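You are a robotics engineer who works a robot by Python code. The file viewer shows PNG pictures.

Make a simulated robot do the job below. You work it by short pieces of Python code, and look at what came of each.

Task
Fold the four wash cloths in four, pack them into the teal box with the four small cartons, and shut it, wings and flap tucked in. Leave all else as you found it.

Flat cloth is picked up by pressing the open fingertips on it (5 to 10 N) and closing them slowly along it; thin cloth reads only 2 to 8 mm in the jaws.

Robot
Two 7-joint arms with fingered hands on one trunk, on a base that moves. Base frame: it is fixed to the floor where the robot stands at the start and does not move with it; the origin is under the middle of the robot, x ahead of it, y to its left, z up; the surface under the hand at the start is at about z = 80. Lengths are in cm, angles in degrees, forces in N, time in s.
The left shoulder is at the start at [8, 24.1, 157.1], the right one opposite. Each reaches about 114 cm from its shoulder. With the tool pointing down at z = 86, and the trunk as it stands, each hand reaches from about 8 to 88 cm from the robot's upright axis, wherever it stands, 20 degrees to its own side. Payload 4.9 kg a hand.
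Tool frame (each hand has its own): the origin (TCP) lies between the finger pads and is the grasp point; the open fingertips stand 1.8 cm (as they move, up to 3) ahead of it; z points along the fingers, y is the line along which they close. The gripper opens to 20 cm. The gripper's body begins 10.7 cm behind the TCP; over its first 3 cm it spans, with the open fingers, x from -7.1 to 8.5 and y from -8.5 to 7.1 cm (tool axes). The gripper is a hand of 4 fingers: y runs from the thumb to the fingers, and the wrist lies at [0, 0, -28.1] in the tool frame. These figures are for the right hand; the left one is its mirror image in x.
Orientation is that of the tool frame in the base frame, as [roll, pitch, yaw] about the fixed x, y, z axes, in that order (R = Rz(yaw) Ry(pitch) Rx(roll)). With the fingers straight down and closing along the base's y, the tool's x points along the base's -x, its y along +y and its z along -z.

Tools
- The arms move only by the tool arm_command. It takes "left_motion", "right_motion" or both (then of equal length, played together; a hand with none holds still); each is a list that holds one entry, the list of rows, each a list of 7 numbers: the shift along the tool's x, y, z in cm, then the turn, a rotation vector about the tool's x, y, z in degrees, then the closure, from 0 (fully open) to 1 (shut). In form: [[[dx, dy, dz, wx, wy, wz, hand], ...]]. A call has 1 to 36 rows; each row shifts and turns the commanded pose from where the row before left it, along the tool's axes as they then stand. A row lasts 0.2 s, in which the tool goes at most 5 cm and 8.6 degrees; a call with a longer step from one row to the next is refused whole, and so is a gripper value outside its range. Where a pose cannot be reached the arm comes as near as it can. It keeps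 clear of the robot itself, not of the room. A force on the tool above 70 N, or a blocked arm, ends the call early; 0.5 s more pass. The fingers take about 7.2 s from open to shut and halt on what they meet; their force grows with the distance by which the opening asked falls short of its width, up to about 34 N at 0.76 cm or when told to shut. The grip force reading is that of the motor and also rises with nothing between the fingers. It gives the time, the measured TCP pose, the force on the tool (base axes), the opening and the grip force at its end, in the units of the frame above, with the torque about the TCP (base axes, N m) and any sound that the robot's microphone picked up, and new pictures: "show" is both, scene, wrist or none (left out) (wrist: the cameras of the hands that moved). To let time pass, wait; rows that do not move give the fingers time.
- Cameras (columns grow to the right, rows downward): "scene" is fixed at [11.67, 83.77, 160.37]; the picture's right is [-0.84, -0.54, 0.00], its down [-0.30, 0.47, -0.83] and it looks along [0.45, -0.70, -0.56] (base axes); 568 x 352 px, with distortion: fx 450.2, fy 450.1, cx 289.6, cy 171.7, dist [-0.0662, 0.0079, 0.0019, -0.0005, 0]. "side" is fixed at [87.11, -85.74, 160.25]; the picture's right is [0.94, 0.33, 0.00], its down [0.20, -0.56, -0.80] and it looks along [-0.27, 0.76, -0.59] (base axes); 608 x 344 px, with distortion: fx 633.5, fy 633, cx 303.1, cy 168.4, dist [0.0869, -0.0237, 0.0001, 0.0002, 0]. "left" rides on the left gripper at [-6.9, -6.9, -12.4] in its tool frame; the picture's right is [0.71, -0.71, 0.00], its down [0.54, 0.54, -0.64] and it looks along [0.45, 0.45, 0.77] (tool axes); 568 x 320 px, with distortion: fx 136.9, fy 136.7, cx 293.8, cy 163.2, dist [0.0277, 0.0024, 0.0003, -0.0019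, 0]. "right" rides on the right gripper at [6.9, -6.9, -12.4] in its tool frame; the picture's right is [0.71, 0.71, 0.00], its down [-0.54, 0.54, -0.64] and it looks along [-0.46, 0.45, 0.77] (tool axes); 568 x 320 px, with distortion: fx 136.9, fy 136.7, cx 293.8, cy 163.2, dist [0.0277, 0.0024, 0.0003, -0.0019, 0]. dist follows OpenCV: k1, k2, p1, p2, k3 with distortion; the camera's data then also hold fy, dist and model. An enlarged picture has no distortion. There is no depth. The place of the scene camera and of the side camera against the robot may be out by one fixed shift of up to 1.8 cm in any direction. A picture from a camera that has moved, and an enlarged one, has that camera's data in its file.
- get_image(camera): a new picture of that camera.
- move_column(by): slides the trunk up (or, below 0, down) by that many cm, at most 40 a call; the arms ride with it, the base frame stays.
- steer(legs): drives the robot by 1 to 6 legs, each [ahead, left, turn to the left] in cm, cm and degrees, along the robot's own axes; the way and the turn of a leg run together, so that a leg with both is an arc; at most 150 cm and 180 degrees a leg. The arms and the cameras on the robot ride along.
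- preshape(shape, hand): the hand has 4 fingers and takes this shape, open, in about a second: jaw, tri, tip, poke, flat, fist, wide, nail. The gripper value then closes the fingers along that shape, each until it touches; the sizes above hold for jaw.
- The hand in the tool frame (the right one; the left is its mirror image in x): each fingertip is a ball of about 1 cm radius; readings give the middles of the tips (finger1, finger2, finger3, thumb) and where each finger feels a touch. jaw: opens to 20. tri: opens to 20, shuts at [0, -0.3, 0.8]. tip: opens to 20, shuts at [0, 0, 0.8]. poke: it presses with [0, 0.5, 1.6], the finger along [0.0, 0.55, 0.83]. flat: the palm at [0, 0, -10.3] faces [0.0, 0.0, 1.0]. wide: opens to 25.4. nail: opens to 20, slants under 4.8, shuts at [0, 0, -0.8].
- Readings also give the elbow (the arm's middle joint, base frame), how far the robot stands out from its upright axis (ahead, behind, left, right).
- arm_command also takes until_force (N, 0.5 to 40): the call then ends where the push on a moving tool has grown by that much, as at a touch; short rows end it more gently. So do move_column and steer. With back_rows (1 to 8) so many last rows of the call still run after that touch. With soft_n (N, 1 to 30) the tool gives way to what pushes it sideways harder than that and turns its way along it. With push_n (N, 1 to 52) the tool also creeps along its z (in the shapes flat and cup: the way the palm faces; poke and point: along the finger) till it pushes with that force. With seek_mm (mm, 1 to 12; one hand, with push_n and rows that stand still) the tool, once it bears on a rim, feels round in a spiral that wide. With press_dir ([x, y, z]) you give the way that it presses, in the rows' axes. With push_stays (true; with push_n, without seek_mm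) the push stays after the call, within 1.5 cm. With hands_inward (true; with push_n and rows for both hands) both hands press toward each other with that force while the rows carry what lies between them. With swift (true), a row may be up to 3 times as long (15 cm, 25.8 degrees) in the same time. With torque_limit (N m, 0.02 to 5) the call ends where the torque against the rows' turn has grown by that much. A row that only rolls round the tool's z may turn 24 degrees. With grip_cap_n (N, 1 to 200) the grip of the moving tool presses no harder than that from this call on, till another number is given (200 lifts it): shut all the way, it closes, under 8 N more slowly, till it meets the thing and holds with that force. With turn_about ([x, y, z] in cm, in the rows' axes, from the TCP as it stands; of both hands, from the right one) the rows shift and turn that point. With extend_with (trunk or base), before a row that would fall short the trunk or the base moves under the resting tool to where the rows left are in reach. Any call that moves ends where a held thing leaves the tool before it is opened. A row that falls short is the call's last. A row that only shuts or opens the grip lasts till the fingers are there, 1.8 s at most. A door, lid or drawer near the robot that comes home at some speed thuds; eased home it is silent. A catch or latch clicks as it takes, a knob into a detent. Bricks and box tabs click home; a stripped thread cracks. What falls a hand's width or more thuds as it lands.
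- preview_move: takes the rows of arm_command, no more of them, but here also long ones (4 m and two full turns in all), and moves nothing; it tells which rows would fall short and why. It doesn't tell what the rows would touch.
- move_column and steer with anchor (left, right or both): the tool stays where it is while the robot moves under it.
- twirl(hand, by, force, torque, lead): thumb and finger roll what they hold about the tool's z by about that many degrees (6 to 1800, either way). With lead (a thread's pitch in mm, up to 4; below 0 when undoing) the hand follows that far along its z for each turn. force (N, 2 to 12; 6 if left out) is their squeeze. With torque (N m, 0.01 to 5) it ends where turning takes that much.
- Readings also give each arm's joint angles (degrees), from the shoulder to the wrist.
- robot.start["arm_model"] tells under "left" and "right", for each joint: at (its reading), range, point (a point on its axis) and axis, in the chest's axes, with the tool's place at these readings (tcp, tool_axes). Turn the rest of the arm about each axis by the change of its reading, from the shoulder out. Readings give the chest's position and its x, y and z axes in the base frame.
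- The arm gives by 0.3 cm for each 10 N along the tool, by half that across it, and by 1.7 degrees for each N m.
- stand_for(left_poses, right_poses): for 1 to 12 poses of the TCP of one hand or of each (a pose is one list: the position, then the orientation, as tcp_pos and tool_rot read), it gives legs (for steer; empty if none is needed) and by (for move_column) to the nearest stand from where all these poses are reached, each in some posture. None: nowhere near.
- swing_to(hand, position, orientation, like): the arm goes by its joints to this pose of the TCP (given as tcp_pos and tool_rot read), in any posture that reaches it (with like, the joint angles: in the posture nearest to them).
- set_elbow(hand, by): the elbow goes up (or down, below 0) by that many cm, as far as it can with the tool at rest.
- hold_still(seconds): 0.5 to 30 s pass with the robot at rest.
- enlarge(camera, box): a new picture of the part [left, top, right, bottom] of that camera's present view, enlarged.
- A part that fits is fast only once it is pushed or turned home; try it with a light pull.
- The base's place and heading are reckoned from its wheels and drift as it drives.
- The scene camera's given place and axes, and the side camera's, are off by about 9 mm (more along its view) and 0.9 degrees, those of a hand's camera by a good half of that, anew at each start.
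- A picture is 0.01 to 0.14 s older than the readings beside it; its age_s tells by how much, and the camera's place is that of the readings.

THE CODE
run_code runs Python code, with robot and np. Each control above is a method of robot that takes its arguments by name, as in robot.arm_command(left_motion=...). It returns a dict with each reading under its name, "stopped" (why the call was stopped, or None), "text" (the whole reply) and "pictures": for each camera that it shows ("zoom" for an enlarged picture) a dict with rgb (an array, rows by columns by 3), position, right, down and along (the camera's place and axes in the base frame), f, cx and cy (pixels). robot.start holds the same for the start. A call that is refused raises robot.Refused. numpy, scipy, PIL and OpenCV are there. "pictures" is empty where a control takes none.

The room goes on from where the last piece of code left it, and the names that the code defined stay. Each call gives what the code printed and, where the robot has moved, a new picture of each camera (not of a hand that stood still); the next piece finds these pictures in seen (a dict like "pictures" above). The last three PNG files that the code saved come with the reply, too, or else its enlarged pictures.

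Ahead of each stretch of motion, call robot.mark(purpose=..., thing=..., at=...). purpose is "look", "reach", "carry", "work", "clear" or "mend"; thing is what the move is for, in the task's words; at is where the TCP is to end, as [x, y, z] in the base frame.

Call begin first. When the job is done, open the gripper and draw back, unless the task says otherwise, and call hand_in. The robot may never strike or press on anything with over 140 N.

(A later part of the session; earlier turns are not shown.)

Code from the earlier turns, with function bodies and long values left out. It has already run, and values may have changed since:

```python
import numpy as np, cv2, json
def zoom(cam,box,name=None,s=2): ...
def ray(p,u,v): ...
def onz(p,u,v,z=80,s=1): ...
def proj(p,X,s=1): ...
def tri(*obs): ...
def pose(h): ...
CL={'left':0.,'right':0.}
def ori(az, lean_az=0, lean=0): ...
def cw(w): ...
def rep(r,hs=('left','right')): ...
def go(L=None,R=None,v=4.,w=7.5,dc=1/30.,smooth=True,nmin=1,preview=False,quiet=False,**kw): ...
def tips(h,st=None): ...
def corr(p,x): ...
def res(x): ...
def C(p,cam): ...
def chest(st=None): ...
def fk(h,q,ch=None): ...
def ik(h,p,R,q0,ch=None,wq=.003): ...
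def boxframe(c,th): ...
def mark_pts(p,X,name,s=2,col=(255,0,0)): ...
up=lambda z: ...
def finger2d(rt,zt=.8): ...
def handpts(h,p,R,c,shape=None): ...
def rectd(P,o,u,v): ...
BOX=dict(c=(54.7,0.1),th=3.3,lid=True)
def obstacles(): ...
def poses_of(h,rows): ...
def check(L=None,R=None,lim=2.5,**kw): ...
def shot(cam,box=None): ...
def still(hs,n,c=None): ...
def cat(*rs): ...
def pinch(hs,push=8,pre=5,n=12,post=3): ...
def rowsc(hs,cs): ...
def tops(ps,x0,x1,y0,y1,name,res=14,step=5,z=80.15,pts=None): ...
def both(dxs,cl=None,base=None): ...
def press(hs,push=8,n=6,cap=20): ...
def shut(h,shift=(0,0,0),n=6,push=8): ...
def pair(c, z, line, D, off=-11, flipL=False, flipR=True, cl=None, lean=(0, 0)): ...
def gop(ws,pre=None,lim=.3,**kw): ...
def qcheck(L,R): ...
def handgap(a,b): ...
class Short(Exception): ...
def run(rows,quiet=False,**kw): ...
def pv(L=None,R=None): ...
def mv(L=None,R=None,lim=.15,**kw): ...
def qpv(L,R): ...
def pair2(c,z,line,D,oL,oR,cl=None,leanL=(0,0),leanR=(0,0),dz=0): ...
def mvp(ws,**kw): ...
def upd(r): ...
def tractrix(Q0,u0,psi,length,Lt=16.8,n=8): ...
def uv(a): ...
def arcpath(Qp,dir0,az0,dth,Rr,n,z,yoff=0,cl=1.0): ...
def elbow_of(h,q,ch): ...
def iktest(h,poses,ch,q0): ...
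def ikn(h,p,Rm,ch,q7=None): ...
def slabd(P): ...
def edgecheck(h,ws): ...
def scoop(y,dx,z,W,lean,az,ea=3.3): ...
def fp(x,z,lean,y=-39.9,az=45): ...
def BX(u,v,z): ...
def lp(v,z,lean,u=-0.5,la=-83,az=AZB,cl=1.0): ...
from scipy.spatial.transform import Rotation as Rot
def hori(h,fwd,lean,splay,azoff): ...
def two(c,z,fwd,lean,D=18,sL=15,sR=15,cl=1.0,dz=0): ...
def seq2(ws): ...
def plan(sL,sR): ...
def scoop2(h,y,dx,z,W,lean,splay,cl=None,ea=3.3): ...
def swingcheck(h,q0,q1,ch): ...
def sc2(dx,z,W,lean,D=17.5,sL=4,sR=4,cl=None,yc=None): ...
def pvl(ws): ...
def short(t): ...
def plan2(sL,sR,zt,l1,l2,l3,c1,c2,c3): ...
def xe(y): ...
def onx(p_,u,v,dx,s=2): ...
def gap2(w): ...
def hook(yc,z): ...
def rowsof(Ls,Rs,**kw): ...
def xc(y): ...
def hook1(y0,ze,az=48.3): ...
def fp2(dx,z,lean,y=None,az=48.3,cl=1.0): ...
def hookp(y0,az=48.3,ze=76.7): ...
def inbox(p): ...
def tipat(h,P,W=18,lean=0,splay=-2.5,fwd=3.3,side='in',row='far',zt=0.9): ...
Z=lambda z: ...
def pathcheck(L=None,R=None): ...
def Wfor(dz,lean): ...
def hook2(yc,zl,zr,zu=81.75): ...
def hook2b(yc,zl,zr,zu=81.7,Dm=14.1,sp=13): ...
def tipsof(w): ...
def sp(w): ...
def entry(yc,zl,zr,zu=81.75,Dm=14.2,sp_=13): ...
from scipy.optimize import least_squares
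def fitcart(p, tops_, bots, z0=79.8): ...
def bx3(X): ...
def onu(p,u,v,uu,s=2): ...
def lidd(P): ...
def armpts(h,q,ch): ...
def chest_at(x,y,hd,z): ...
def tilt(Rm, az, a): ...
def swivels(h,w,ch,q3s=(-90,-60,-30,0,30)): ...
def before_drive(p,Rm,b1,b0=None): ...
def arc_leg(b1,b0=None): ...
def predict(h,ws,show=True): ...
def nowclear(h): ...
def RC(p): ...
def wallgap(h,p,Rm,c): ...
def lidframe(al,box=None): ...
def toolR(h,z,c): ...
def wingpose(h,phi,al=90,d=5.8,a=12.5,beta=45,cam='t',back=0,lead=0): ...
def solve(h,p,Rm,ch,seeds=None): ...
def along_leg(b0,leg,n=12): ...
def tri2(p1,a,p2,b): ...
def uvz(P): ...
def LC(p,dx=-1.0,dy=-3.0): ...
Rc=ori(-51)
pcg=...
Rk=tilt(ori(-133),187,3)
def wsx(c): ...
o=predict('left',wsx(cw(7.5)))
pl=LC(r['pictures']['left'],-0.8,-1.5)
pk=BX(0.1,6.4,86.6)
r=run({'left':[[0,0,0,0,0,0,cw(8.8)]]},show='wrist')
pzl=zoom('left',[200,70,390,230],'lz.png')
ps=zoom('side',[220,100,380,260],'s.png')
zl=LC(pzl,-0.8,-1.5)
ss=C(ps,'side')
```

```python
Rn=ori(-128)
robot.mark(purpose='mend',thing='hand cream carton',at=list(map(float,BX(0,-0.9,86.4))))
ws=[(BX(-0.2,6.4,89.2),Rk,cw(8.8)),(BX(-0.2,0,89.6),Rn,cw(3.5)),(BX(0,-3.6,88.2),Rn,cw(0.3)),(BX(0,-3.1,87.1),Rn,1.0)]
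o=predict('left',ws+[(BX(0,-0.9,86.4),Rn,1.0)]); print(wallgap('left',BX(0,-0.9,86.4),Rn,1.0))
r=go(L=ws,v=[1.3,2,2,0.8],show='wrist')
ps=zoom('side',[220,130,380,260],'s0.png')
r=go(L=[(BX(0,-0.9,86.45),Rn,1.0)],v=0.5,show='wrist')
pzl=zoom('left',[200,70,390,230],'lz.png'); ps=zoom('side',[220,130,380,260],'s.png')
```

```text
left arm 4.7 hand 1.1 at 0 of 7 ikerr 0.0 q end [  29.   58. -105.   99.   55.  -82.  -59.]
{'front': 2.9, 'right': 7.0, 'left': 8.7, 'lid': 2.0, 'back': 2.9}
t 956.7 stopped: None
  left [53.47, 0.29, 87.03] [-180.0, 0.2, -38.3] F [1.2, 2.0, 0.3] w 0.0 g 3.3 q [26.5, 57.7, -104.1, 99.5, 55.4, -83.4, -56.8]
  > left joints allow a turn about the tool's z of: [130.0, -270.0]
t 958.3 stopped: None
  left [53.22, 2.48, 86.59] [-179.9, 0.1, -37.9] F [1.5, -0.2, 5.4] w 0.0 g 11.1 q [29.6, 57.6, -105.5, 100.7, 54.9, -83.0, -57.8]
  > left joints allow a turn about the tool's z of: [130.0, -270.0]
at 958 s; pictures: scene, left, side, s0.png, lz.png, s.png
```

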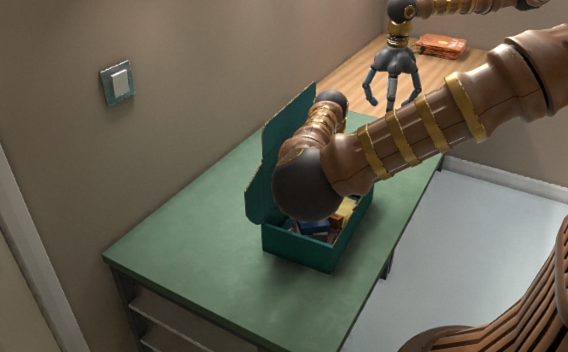

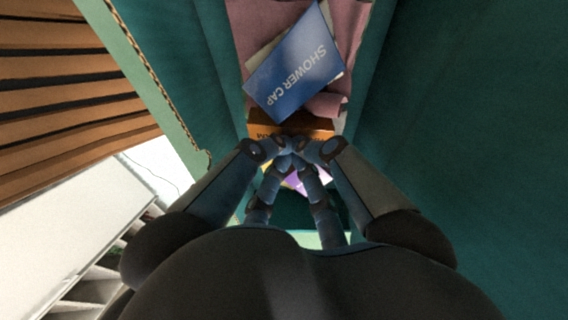

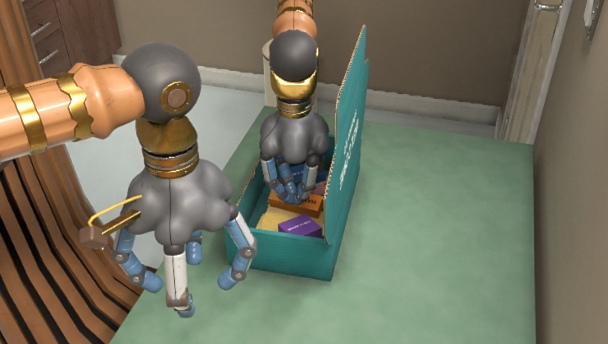

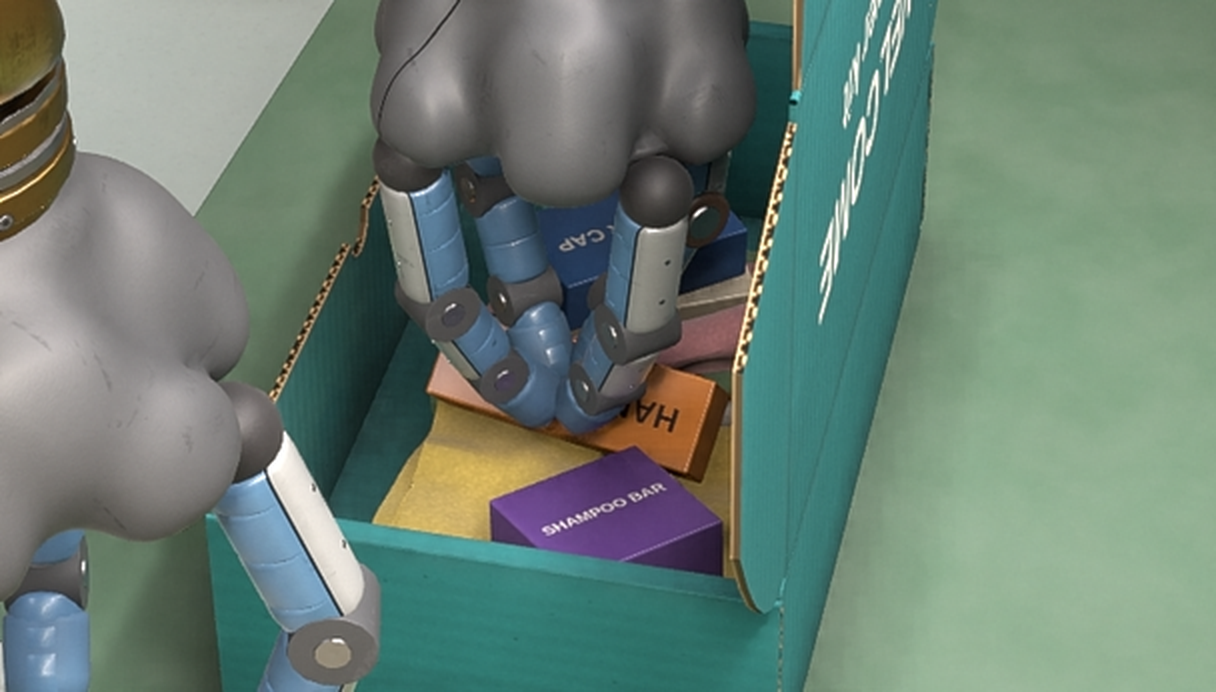

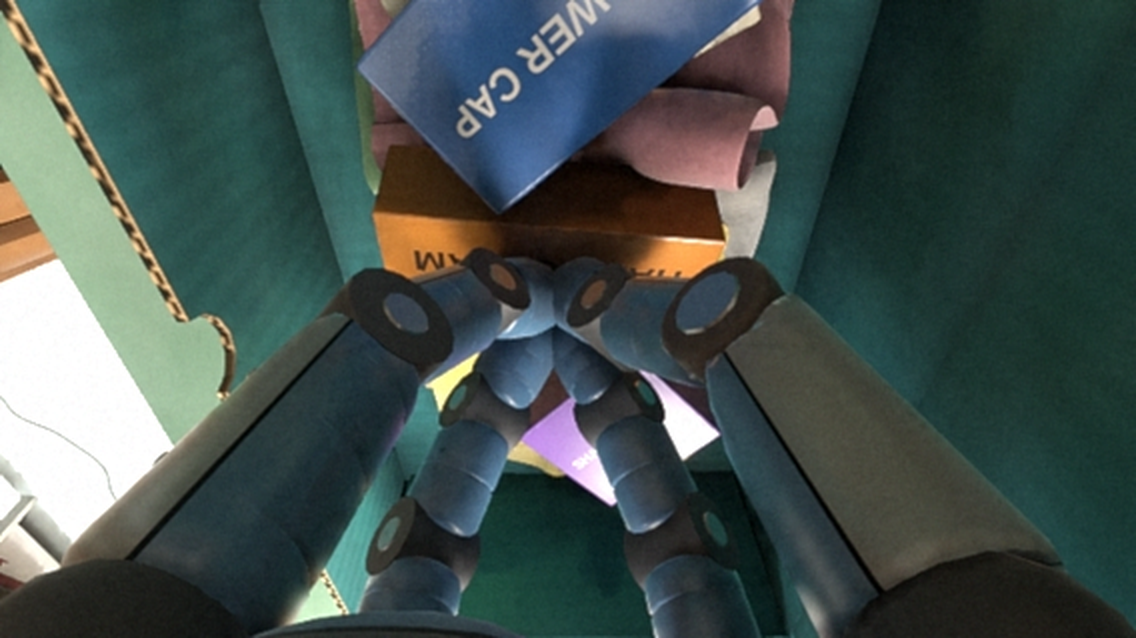

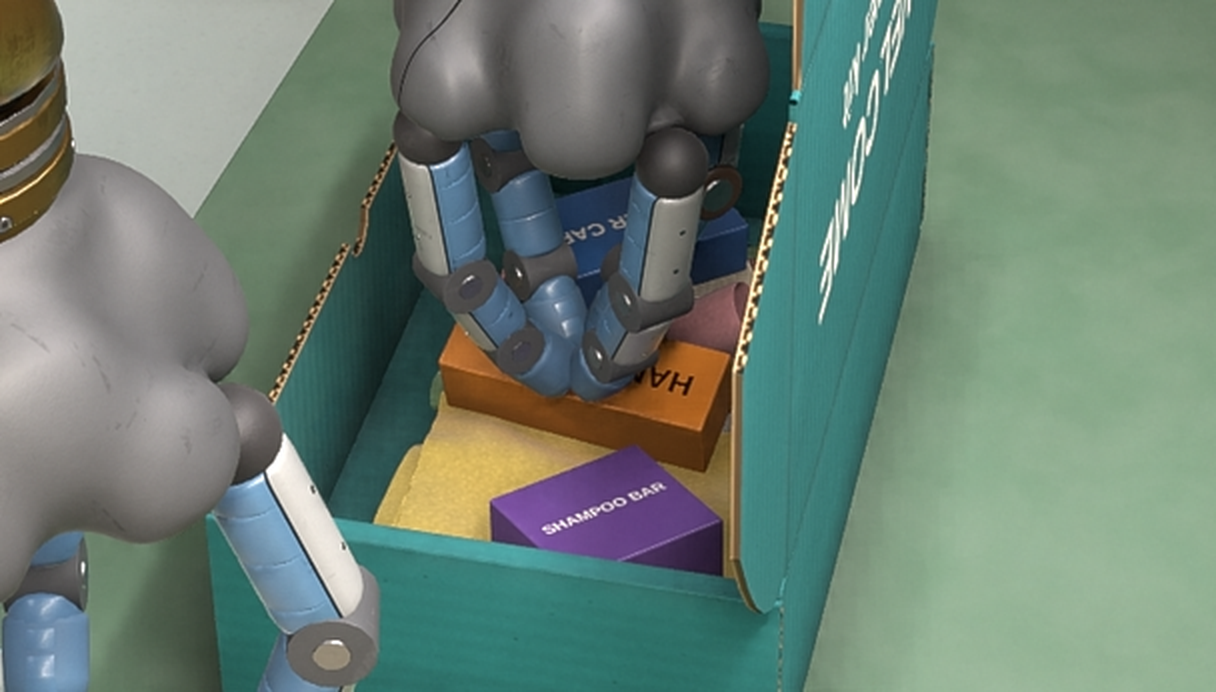

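```python
robot.mark(purpose='clear',thing='hand cream carton',at=list(map(float,BX(-3,4,97))))
ws=[(BX(0,-0.8,87.6),Rn,1.0),(BX(-0.6,-0.3,91),Rn,cw(1.0)),(BX(-3,4,97),Rn,cw(4))]
o=predict('left',ws)
r=go(L=ws,v=[0.5,2,3.5],show='wrist')
pzl=zoom('left',[200,60,390,220],'lz.png'); ps=zoom('side',[220,130,380,260],'s.png')
```

```text
left arm 5.2 hand 2.2 at 0 of 5 ikerr 0.0 q end [  38.   63. -103.  116.   61.  -91.  -55.]
t 960.9 stopped: None
  left [49.69, 7.06, 96.82] [179.9, -0.3, -37.9] F [1.4, 1.9, -0.5] w 4.08 g 0.0 q [38.3, 63.4, -103.3, 117.0, 60.2, -90.8, -54.1]
  > left joints allow a turn about the tool's z of: [130.0, -240.0]
at 961 s; pictures: scene, left, side, lz.png, s.png
```

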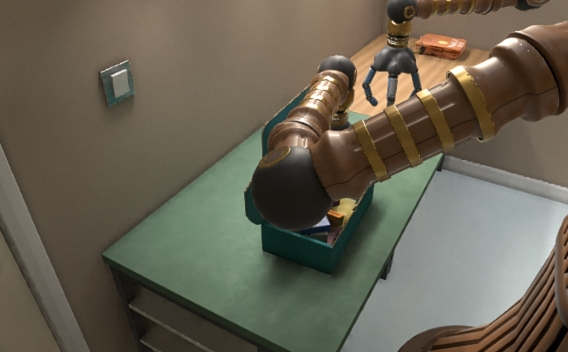

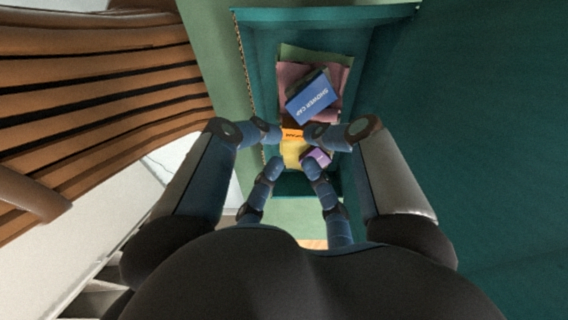

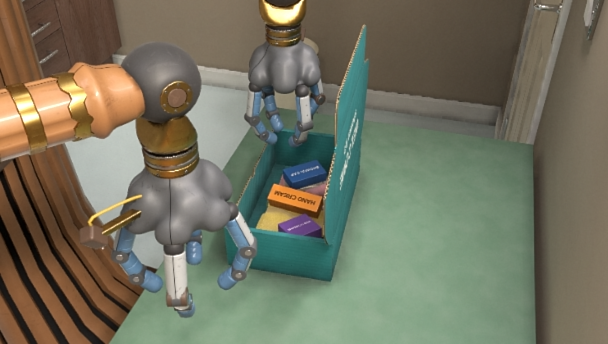

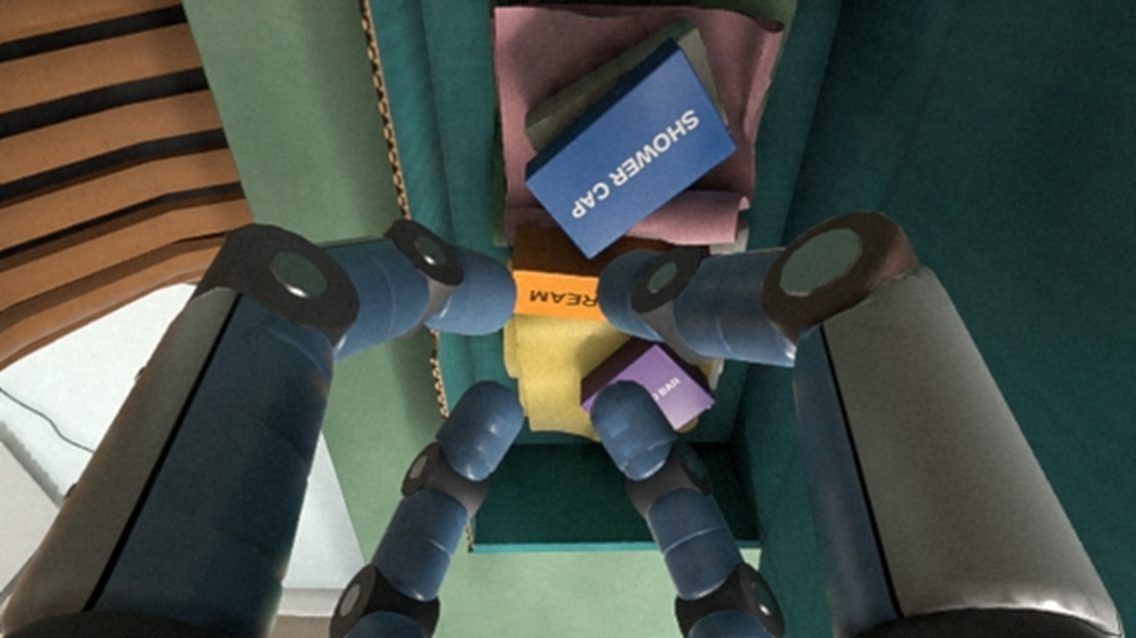

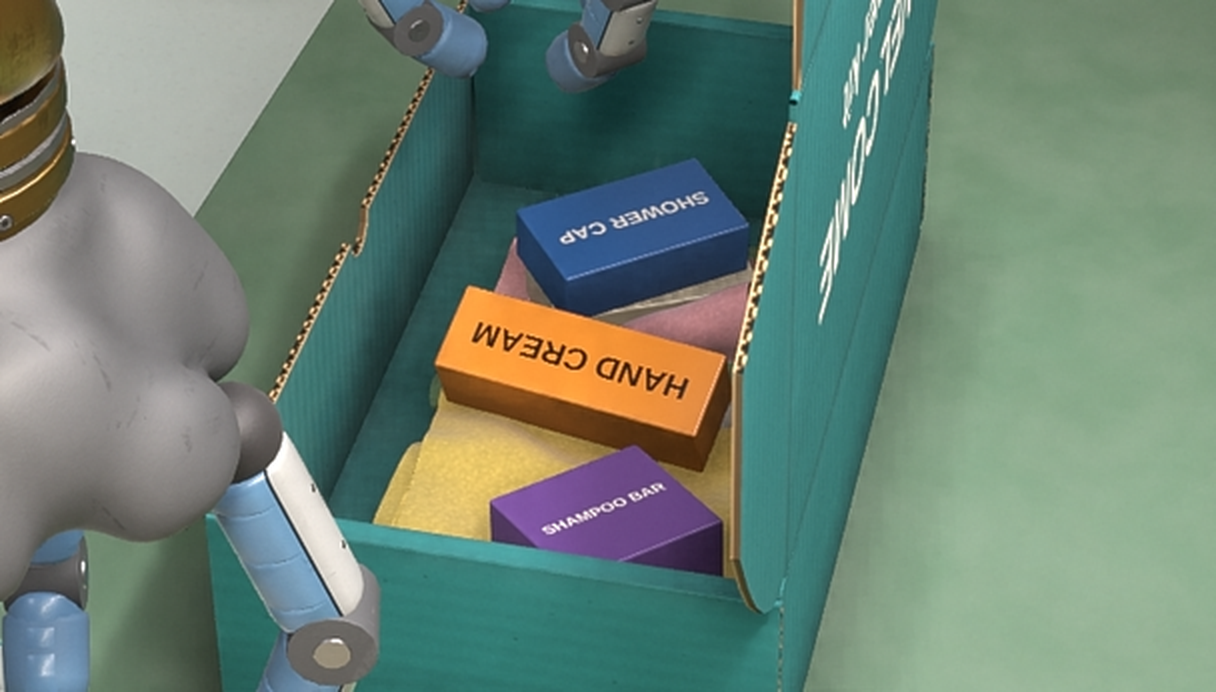

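```python
for D in (63,67,71):
  for zc_ in (147,):
    b=np.array(BOX['c'])-D*uv(7.2); ch=chest_at(b[0],b[1],7.2,zc_)
    q=ik('left',*wingpose('left',0,cam='-t',back=5),np.array([40,62,-100,100,60,-88,-70.]),ch)[0]; out=[]
    for phi in range(0,126,5):
        q,e,el=ik('left',*wingpose('left',phi,cam='-t'),q,ch)
        if phi in (0,45,90,105,125): out.append((phi,np.round(q).astype(int).tolist(),round(float(e),1),np.round(el).tolist()))
    print(D,zc_); [print('   ',o) for o in out]
for h in('left','right'):
    print(h,[ (phi,round(float(lidd(handpts(h,*wingpose(h,phi,cam='-t'),cw(2.0))).min()),1)) for phi in (60,90,100,110,120)])
print([(phi,gap2([(*wingpose('left',phi,cam='-t'),cw(1)),(*wingpose('right',phi,cam='-t'),cw(1))])) for phi in (90,100,105,110)])
```

```text
63 147
    (0, [54, 51, -73, 80, 91, -82, -117], 0.0, [16.0, 49.0, 120.0])
    (45, [78, 29, -85, 115, 49, -73, -68], 0.0, [1.0, 42.0, 108.0])
    (90, [89, 6, -107, 125, -9, -81, -26], 0.0, [-1.0, 24.0, 102.0])
    (105, [89, -6, -109, 121, -28, -83, -19], 0.0, [0.0, 15.0, 103.0])
    (125, [95, -21, -113, 111, -52, -83, -7], 0.0, [3.0, 4.0, 106.0])
67 147
    (0, [47, 53, -70, 71, 92, -82, -121], 0.0, [16.0, 48.0, 122.0])
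    (45, [70, 32, -80, 109, 51, -70, -67], 0.0, [1.0, 43.0, 110.0])
    (90, [59, 13, -80, 120, -5, -81, -20], 0.0, [-0.0, 28.0, 104.0])
    (105, [42, 18, -74, 116, -16, -90, 1], 0.0, [4.0, 29.0, 105.0])
    (125, [22, 27, -65, 105, -20, -105, 25], 0.0, [12.0, 27.0, 108.0])
71 147
    (0, [41, 56, -67, 61, 94, -82, -125], 0.0, [16.0, 45.0, 124.0])
    (45, [63, 36, -76, 103, 53, -67, -67], 0.0, [1.0, 44.0, 112.0])
    (90, [49, 20, -73, 114, -2, -80, -15], 0.0, [-0.0, 31.0, 105.0])
    (105, [36, 23, -69, 110, -12, -89, 4], 0.0, [4.0, 30.0, 107.0])
    (125, [18, 30, -61, 99, -17, -103, 26], 0.0, [11.0, 27.0, 110.0])
left [(60, 1.2), (90, 3.3), (100, 2.8), (110, 2.1), (120, 0.7)]
right [(60, 1.2), (90, 3.3), (100, 2.8), (110, 2.1), (120, 0.7)]
[(90, 14.0), (100, 8.1), (105, 3.7), (110, -0.7)]
at 961 s; pictures: none, as the robot has not moved
```

```python
robot.mark(purpose='reach',thing='wings of the teal box',at=list(map(float,wingpose('left',0,cam='-t')[0])))
r=robot.steer(legs=[[-13.5,0.9,0]]); upd(r); rep(r); print(r['robot x, y, heading'])
for h in('left','right'): print(h,uvz(pose(h)[0]))
c5=cw(5.5)
PL_,RL_=wingpose('left',0,cam='-t',back=8); PR_,RR_=wingpose('right',0,cam='-t',back=8); print(uvz(PL_),uvz(PR_))
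def mid(R0,R1,s): return R0*Rot.from_rotvec(s*(R0.inv()*R1).as_rotvec())
Lw=[(BX(-9,22,102),mid(pose('left')[1],RL_,0.55),c5),(BX(0,29,107),RL_,c5),(BX(7,28,108.5),RL_,c5),(PL_,RL_,c5)]
Rw=[(BX(-9,-34,104),mid(pose('right')[1],RR_,0.55),c5),(BX(0,-31,107),RR_,c5),(BX(7,-28,108.5),RR_,c5),(PR_,RR_,c5)]
print(predict('left',Lw)[:,1]); print(predict('right',Rw)[:,1]); print(pv(L=Lw,R=Rw))
```

```text
t 962.8 stopped: None
  left [36.38, 6.16, 96.9] [180.0, -0.2, -37.9] F [2.3, 1.0, 0.7] w 4.11 g 0.1 q [38.3, 63.4, -103.3, 116.9, 60.3, -90.8, -54.1]
  right [39.94, -36.42, 101.01] [-179.4, 0.0, -157.3] F [0.6, 0.2, 0.0] w 6.83 g 0.1 q [81.5, 71.1, -105.5, 125.7, 65.1, -89.3, -57.9]
[-14.21, -5.55, 7.9]
left [-16.3, 4.8, 96.9]
right [-18.1, -37.9, 101.0]
[9.2, 26.1, 107.7] [9.2, -26.1, 107.7]
left arm 21.4 hand 4.8 at 16 of 17 ikerr 0.0 q end [  51.   64.  -78.   69.  106.  -81. -124.]
[16.9 15.9 15.  14.  13.1 12.2 11.5 11.  10.1  9.3  8.5  8.   7.8  6.6  6.   5.9  4.8]
right arm 29.5 hand 4.8 at 13 of 14 ikerr 0.0 q end [  52.   64.  -78.   71.  105.  -80. -122.]
[20.  18.6 17.4 16.3 15.2 13.8 12.2 10.8  9.6  8.2  6.9  6.2  5.9  4.8]
True
at 963 s; pictures: scene, right, left, side
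```

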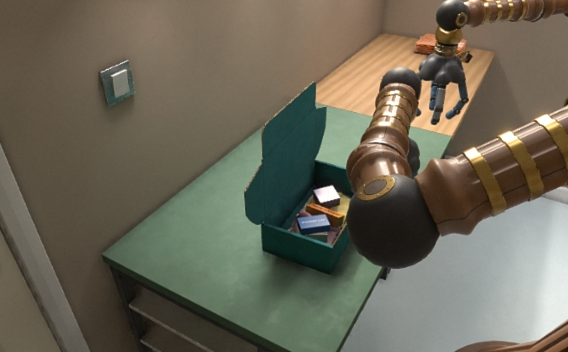

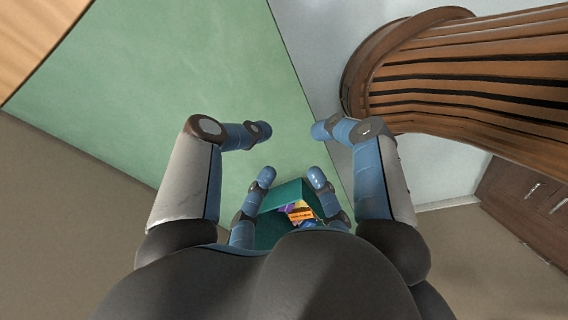

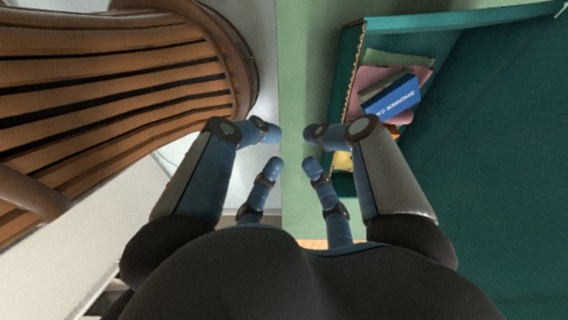

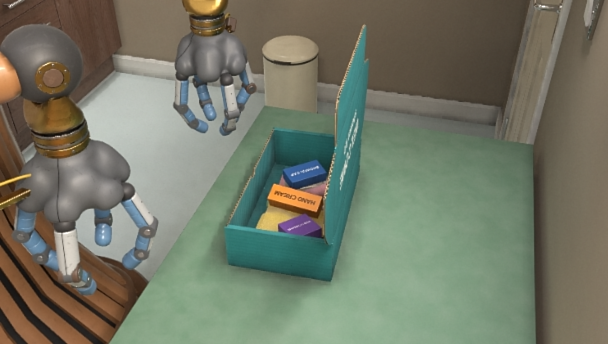

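```python
ref_c=zoom('scene',[220,70,400,280],'c0.png'); ref_s=zoom('side',[210,15,410,290],'s0.png')
r=go(L=Lw,R=Rw,v=[4,4,3.5,2],show='wrist')
pzl=zoom('left',[190,90,400,250],'lz.png'); pzr=zoom('right',[190,90,400,250],'rz.png'); ps=zoom('side',[210,15,410,290],'s.png')
```

```text
t 966.4 stopped: None
  left [58.99, 30.46, 107.66] [144.8, -30.0, -28.0] F [0.7, 1.8, 1.2] w 5.54 g 0.0 q [52.3, 64.4, -78.8, 71.6, 105.8, -79.9, -122.6]
  right [65.51, -21.4, 107.73] [144.7, 30.1, -137.7] F [-0.2, 0.0, -1.9] w 5.54 g 0.1 q [53.8, 64.2, -79.2, 73.4, 105.6, -79.2, -121.4]
  > left joints allow a turn about the tool's z of: [50.0, -320.0]
  > right joints allow a turn about the tool's z of: [320.0, -50.0]
at 966 s; pictures: scene, right, left, side, lz.png, rz.png, s.png
```

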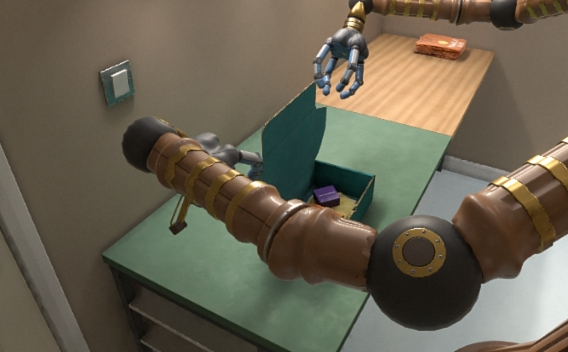

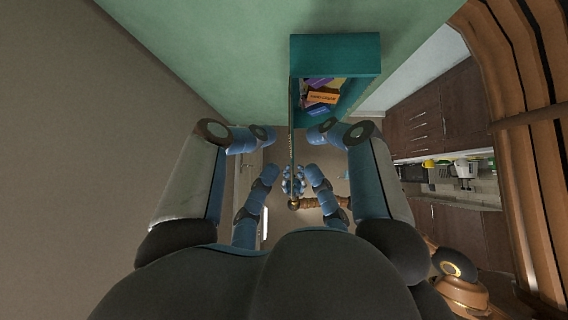

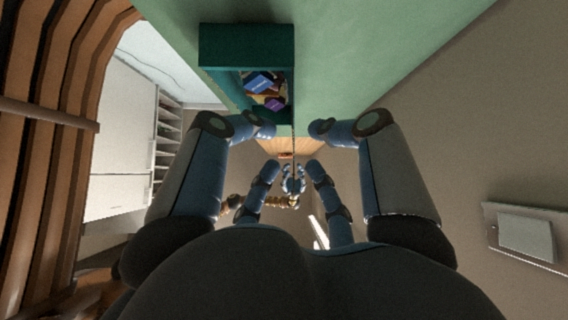

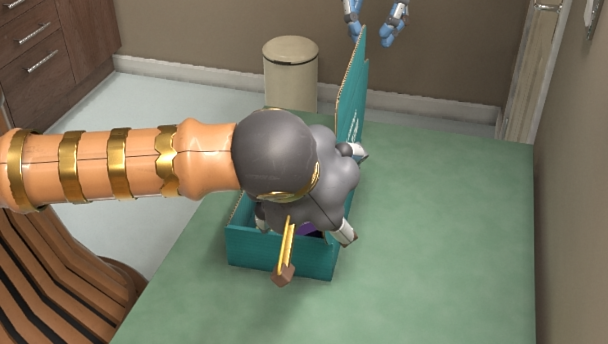

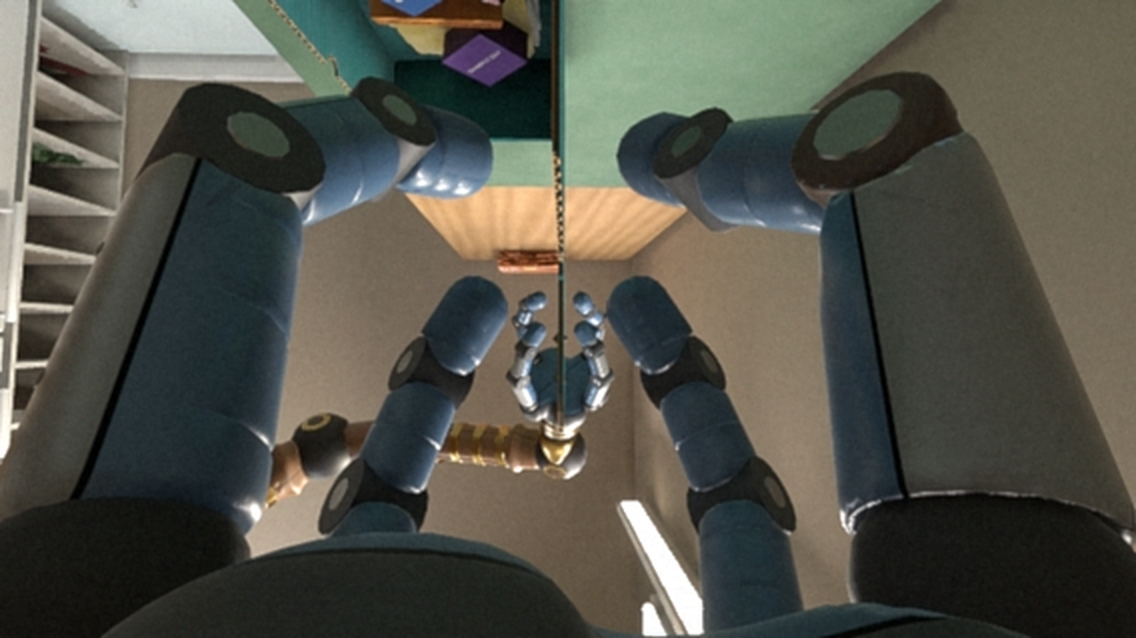

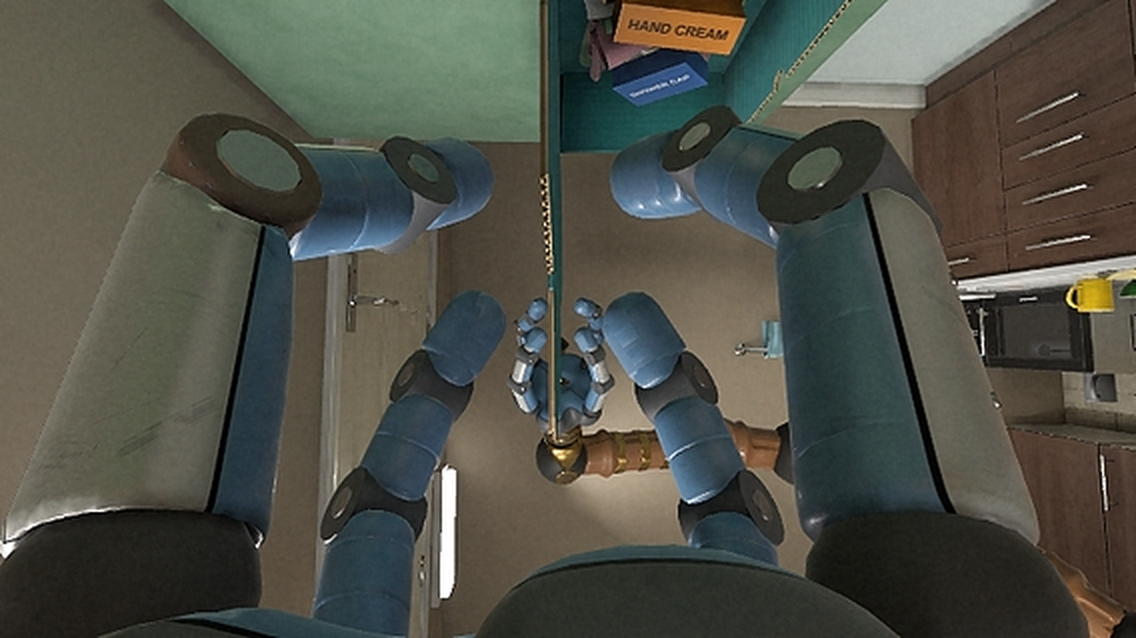

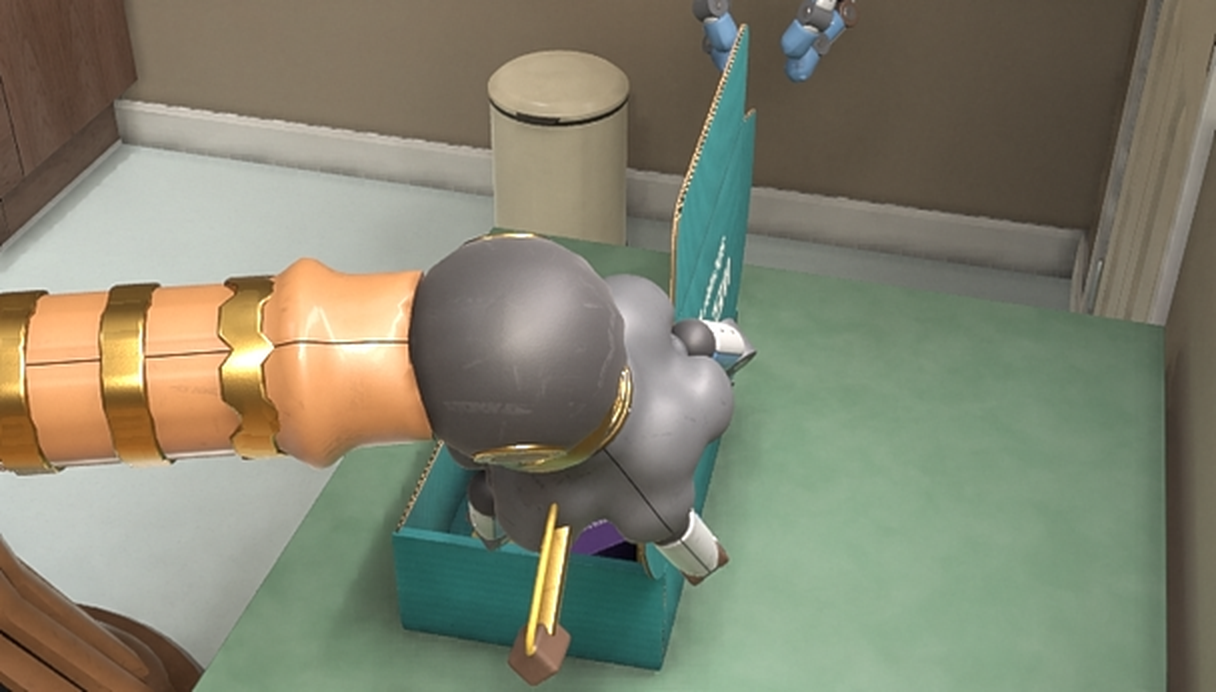

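```python
pzl2=zoom('left',[180,10,320,130],'lz.png'); pzr2=zoom('right',[265,15,405,135],'rz.png')
```

```text
at 966 s; pictures: lz.png, rz.png
```

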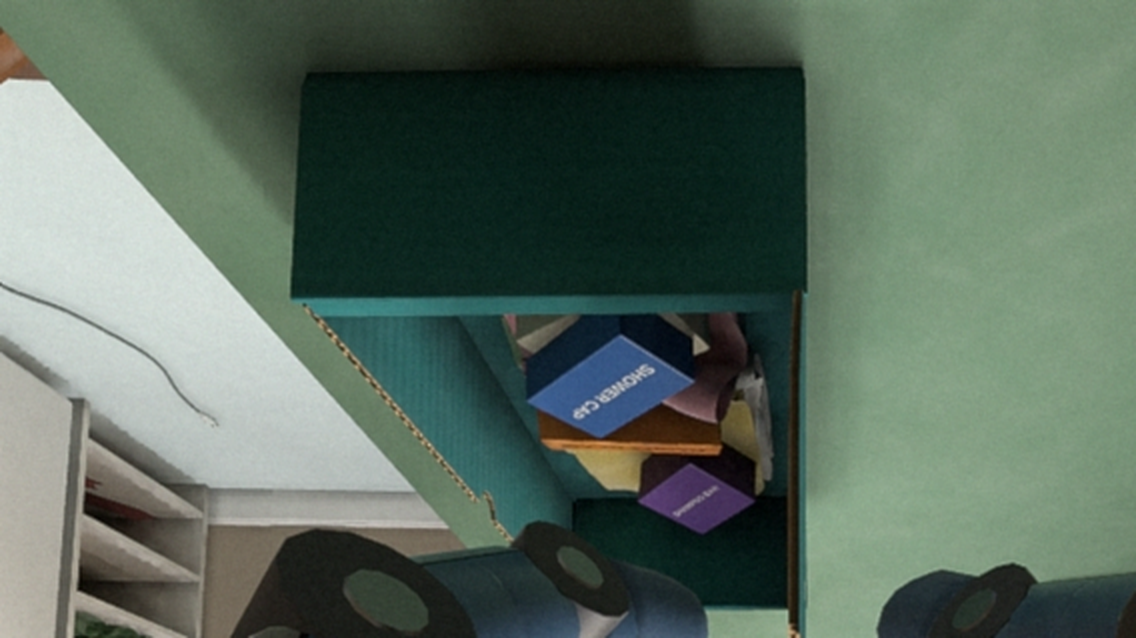

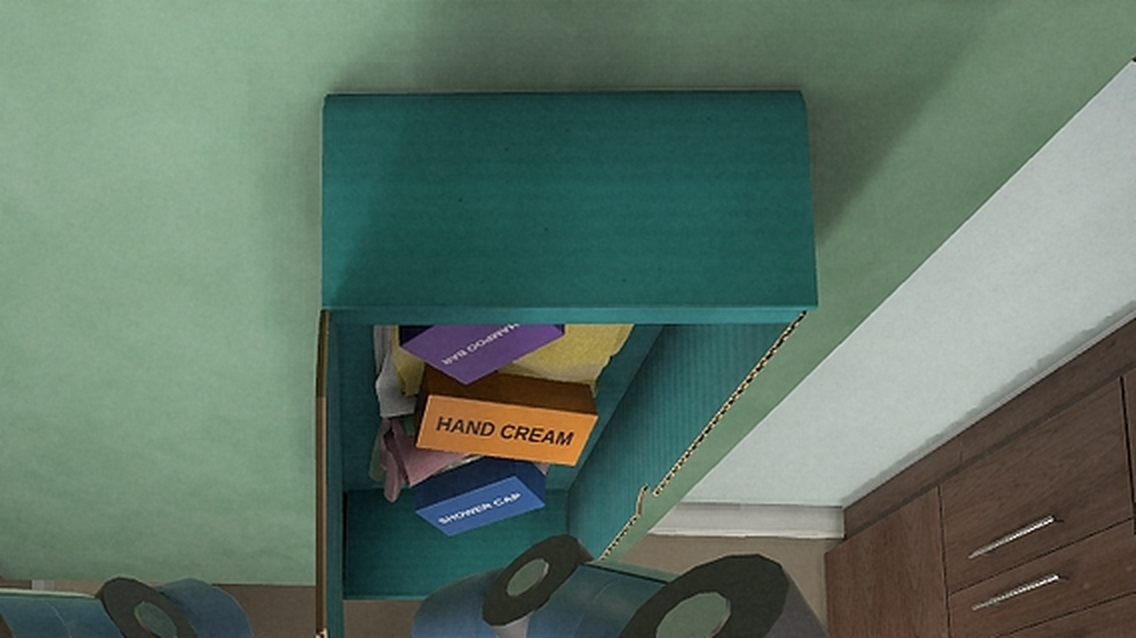

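```python
def adj(p,dx,dy):
    q=dict(p); q['cx']=p['cx']+dx*p['f']/136.9; q['cy']=p['cy']+dy*p['f']/136.9; return q
comm=[((620,335),(444,536)),((693,380),(415,510)),((600,436),(517,475)),((526,402),(544,506)),((689,463),(466,384)),((755,499),(400,345)),((639,499),(565,337))]
def res(x):
    cx,cy,th,Wv,Du,zt,zb,lx,ly,rx,ry=x
    B=lambda u,v,z: np.array([*(np.array([cx,cy])+u*uv(th)+v*uv(th+90)),z])
    l=adj(pzl2,lx,ly); r_=adj(pzr2,rx,ry); o=[]
    for P,px in ((B(-Du,Wv,zb),(307,72)),(B(Du,Wv,zb),(803,67)),(B(-Du,Wv,zt),(291,298)),(B(Du,Wv,zt),(807,291)),(B(-Du+.5,-Wv+1.1,zb+.3),(573,499))): o+=list((proj(l,P,2)[0]-px)/3)
    for P,px in ((B(Du,-Wv,zb),(325,93)),(B(-Du,-Wv,zb),(802,90)),(B(Du,-Wv,zt),(322,307)),(B(-Du,-Wv,zt),(818,305)),(B(Du-.5,Wv-1.1,zb+.3),(345,491)),(B(-Du+.5,Wv-1.1,zb+.3),(567,489))): o+=list((proj(r_,P,2)[0]-px)/3)
    for a,b in comm: o.append(tri2(l,a,r_,b)[1]/.15)
    o+=[(zb-79.8)/.15,(lx+.8)/1.5,(ly+1.5)/1.5,(rx+2)/1.,(ry-.4)/1.]
    return np.array(o)
s=least_squares(res,[53.15,3.4,7.2,15.5,9.2,89,79.8,-.8,-1.5,-2,.4]); print(np.round(s.x,2)); print(np.round(s.fun,1))
l=adj(pzl2,*s.x[7:9]); r_=adj(pzr2,*s.x[9:11])
print([uvz(tri2(l,a,r_,b)[0]) for a,b in comm])
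# wing corners seen edge-on: intersect with the lid's plane
def onlid(p,px,uu=9.05):
    o,d=ray(p,(px[0]+.5)/2-.5,(px[1]+.5)/2-.5); n=np.array([*uv(s.x[2]),0]); return o,d
for nm,p,px in (('L corner',adj(pzl,*s.x[7:9]),(557,153)),('L root',adj(pzl,*s.x[7:9]),(560,258)),('R corner',adj(pzr,*s.x[9:11]),(545,175)),('R root',adj(pzr,*s.x[9:11]),(550,275))):
    o,d=ray(p,px[0]/2,px[1]/2); V=np.array([*uv(7.2+90),0]); c0=np.array([*s.x[:2],0])
    for vv in ((22.4,) if 'corner' in nm else (14.5,)):
        vv*=1 if nm[0]=='L' else -1; t=(vv-(o-c0)@V)/(d@V); P=o+t*d; print(nm,'u',round((P-c0)@[*uv(s.x[2]),0],2),'z',round(P[2],2))
```

```text
[53.35  4.12  7.9  15.78  9.22 88.69 79.86  0.37 -1.03 -1.15  1.36]
[-0.6  0.2  0.6  0.3 -0.  -0.6 -0.7  0.5  0.6 -0.8 -0.3  0.3  0.6 -0.6  0.5  0.4 -0.6 -0.3 -0.7 -0.4 -0.7 -0.1  1.5  0.1  1.   0.1  0.4  0.2  0.9
  0.4  0.8  0.3  0.8  1. ]
[[1.4, 10.9, 86.0], [4.0, 7.5, 85.7], [-1.8, 2.8, 85.7], [-4.4, 6.3, 86.0], [2.2, -3.1, 83.8], [6.1, -6.7, 84.2], [-1.8, -7.1, 84.0]]
L corner u 9.03 z 103.17
L root u 9.03 z 105.71
R corner u 8.97 z 103.28
R root u 8.98 z 106.02
at 966 s; pictures: none, as the robot has not moved
```

```python
BOX['c']=(53.35,4.12); BOX['th']=7.9
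def lidframe(al,box=None):
    b=box or BOX; U=np.array([*uv(b['th']),0]); V=np.array([*uv(b['th']+90),0]); Z=np.array([0,0,1.]); s,c=np.sin(np.radians(al)),np.cos(np.radians(al))
    H=np.array([*(np.array(b['c'])+9.0*uv(b['th'])),88.8])
    return H,-c*U+s*Z,-s*U-c*Z,V
WP=lambda h,phi,c,**k:(*wingpose(h,phi,cam='-t',**k),c)
Lw=[WP('left',0,cw(5.2),back=5),WP('left',0,cw(3.2))]; Rw=[WP('right',0,cw(5.2),back=5),WP('right',0,cw(3.2))]
print(pv(L=Lw+[WP('left',p_,1) for p_ in range(10,101,10)],R=Rw+[WP('right',p_,1) for p_ in range(10,101,10)]))
r=go(L=Lw,R=Rw,v=1.6,show='wrist')
pzl=zoom('left',[220,100,370,210],'lz0.png'); pzr=zoom('right',[220,100,370,210],'rz0.png')
```

```text
True
t 968.3 stopped: None
  left [59.45, 25.61, 101.87] [144.7, -29.9, -27.5] F [2.2, 3.3, -0.9] w 3.2 g 0.0 q [49.6, 60.1, -80.8, 71.0, 102.4, -74.9, -122.4]
  right [65.03, -14.9, 101.84] [144.6, 29.9, -136.7] F [0.8, 0.1, -0.8] w 3.37 g 0.1 q [48.7, 60.2, -81.1, 71.0, 102.7, -74.4, -122.0]
  > left joints allow a turn about the tool's z of: [50.0, -320.0]
  > right joints allow a turn about the tool's z of: [320.0, -50.0]
at 968 s; pictures: scene, right, left, side, lz0.png, rz0.png
```

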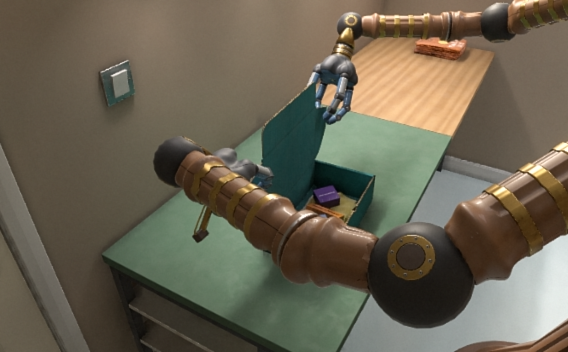

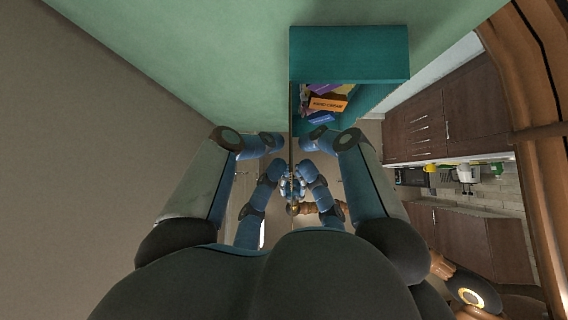

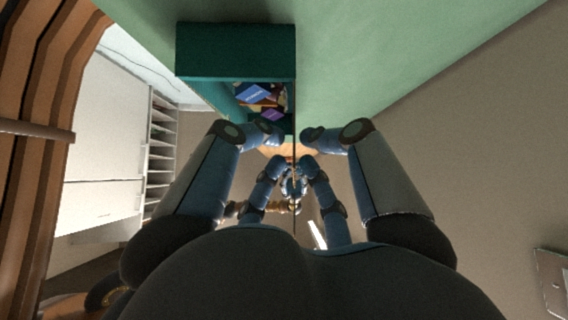

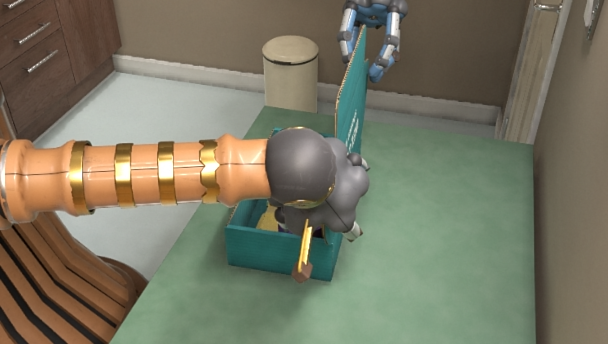

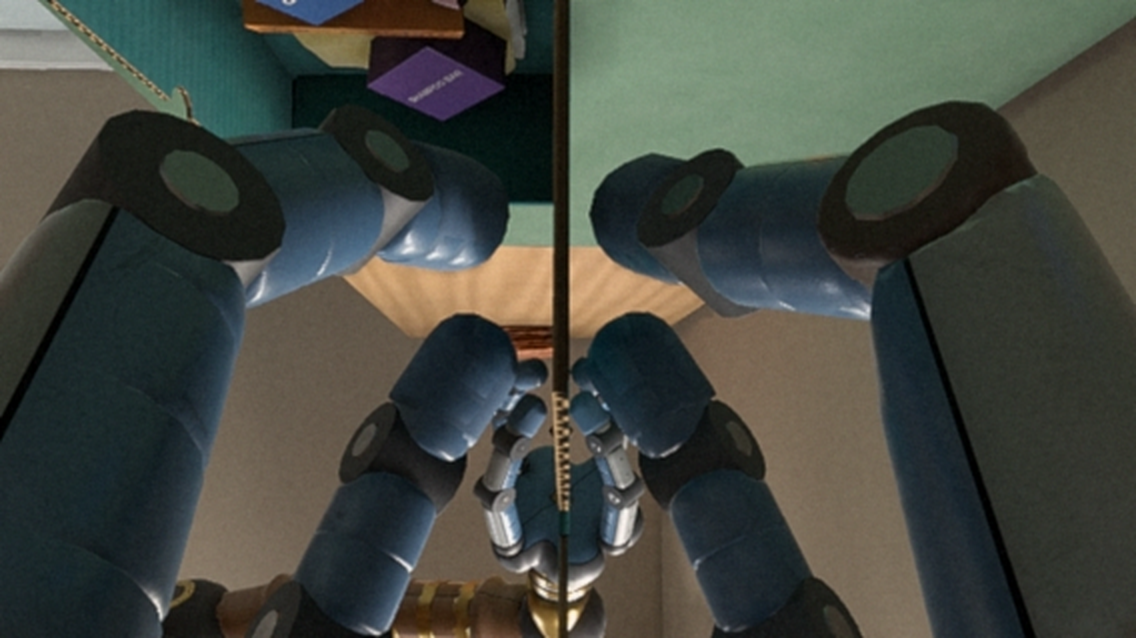

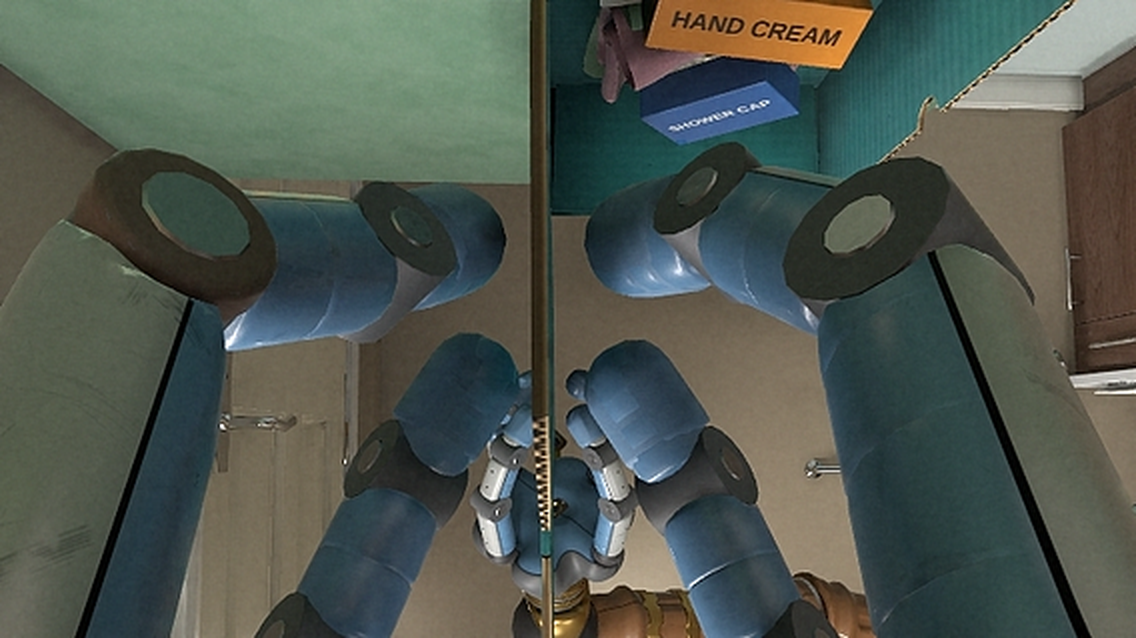

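```python
robot.mark(purpose='work',thing='wings of the teal box',at=list(map(float,wingpose('left',100,cam='-t')[0])))
r=run({'left':[[0,0,0,0,0,0,1.0]],'right':[[0,0,0,0,0,0,1.0]]},grip_cap_n=12); CL['left']=CL['right']=1.0
ph_=list(range(5,46,5))
r=go(L=[WP('left',p_,1.0) for p_ in ph_],R=[WP('right',p_,1.0) for p_ in ph_],v=2,w=5,show='wrist')
ps=zoom('side',[210,15,410,290],'s.png')
```

```text
t 970.0 stopped: None
  left [59.46, 25.57, 101.85] [144.8, -30.0, -27.5] F [2.8, 1.9, -0.6] w 0.51 g 9.0 q [49.7, 60.1, -80.8, 71.2, 102.4, -74.8, -122.3]
  right [65.0, -14.79, 101.78] [144.6, 30.0, -136.7] F [0.6, 1.3, -0.6] w 0.71 g 12.0 q [48.7, 60.2, -81.1, 71.1, 102.6, -74.3, -122.0]
  > left_touch: [[-0.66, -0.18, 0.74], [0.2, 0.73, 0.74], [0.61, 0.2, 0.78], [-0.21, -0.6, 0.81]]
  > right_touch: [[0.67, -0.24, 0.73], [-0.19, 0.72, 0.63], [-0.58, 0.2, 0.71], [0.2, -0.6, 0.82]]
  > left joints allow a turn about the tool's z of: [50.0, -320.0]
  > right joints allow a turn about the tool's z of: [320.0, -50.0]
t 972.6 stopped: None
  left [55.22, 23.42, 101.89] [144.7, -29.6, 17.9] F [2.8, 6.5, -1.0] w 0.58 g 12.0 q [71.1, 50.9, -94.7, 108.8, 58.6, -53.8, -55.0]
  right [60.44, -13.97, 101.93] [145.1, 29.8, 178.1] F [1.5, -5.6, -0.5] w 0.71 g 12.0 q [69.8, 50.7, -94.6, 108.9, 57.3, -54.0, -53.8]
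  > left_touch: [[-0.66, -0.36, 0.77], [0.18, 0.69, 0.61], [0.51, 0.13, 0.81], [-0.22, -0.67, 0.85]]
  > right_touch: [[0.69, -0.33, 0.82], [-0.27, 0.75, 0.75], [-0.57, 0.04, 0.7], [0.24, -0.65, 0.8]]
  > left joints allow a turn about the tool's z of: [280.0, -250.0]
  > right joints allow a turn about the tool's z of: [250.0, -280.0]
at 973 s; pictures: scene, right, left, side, s.png
```

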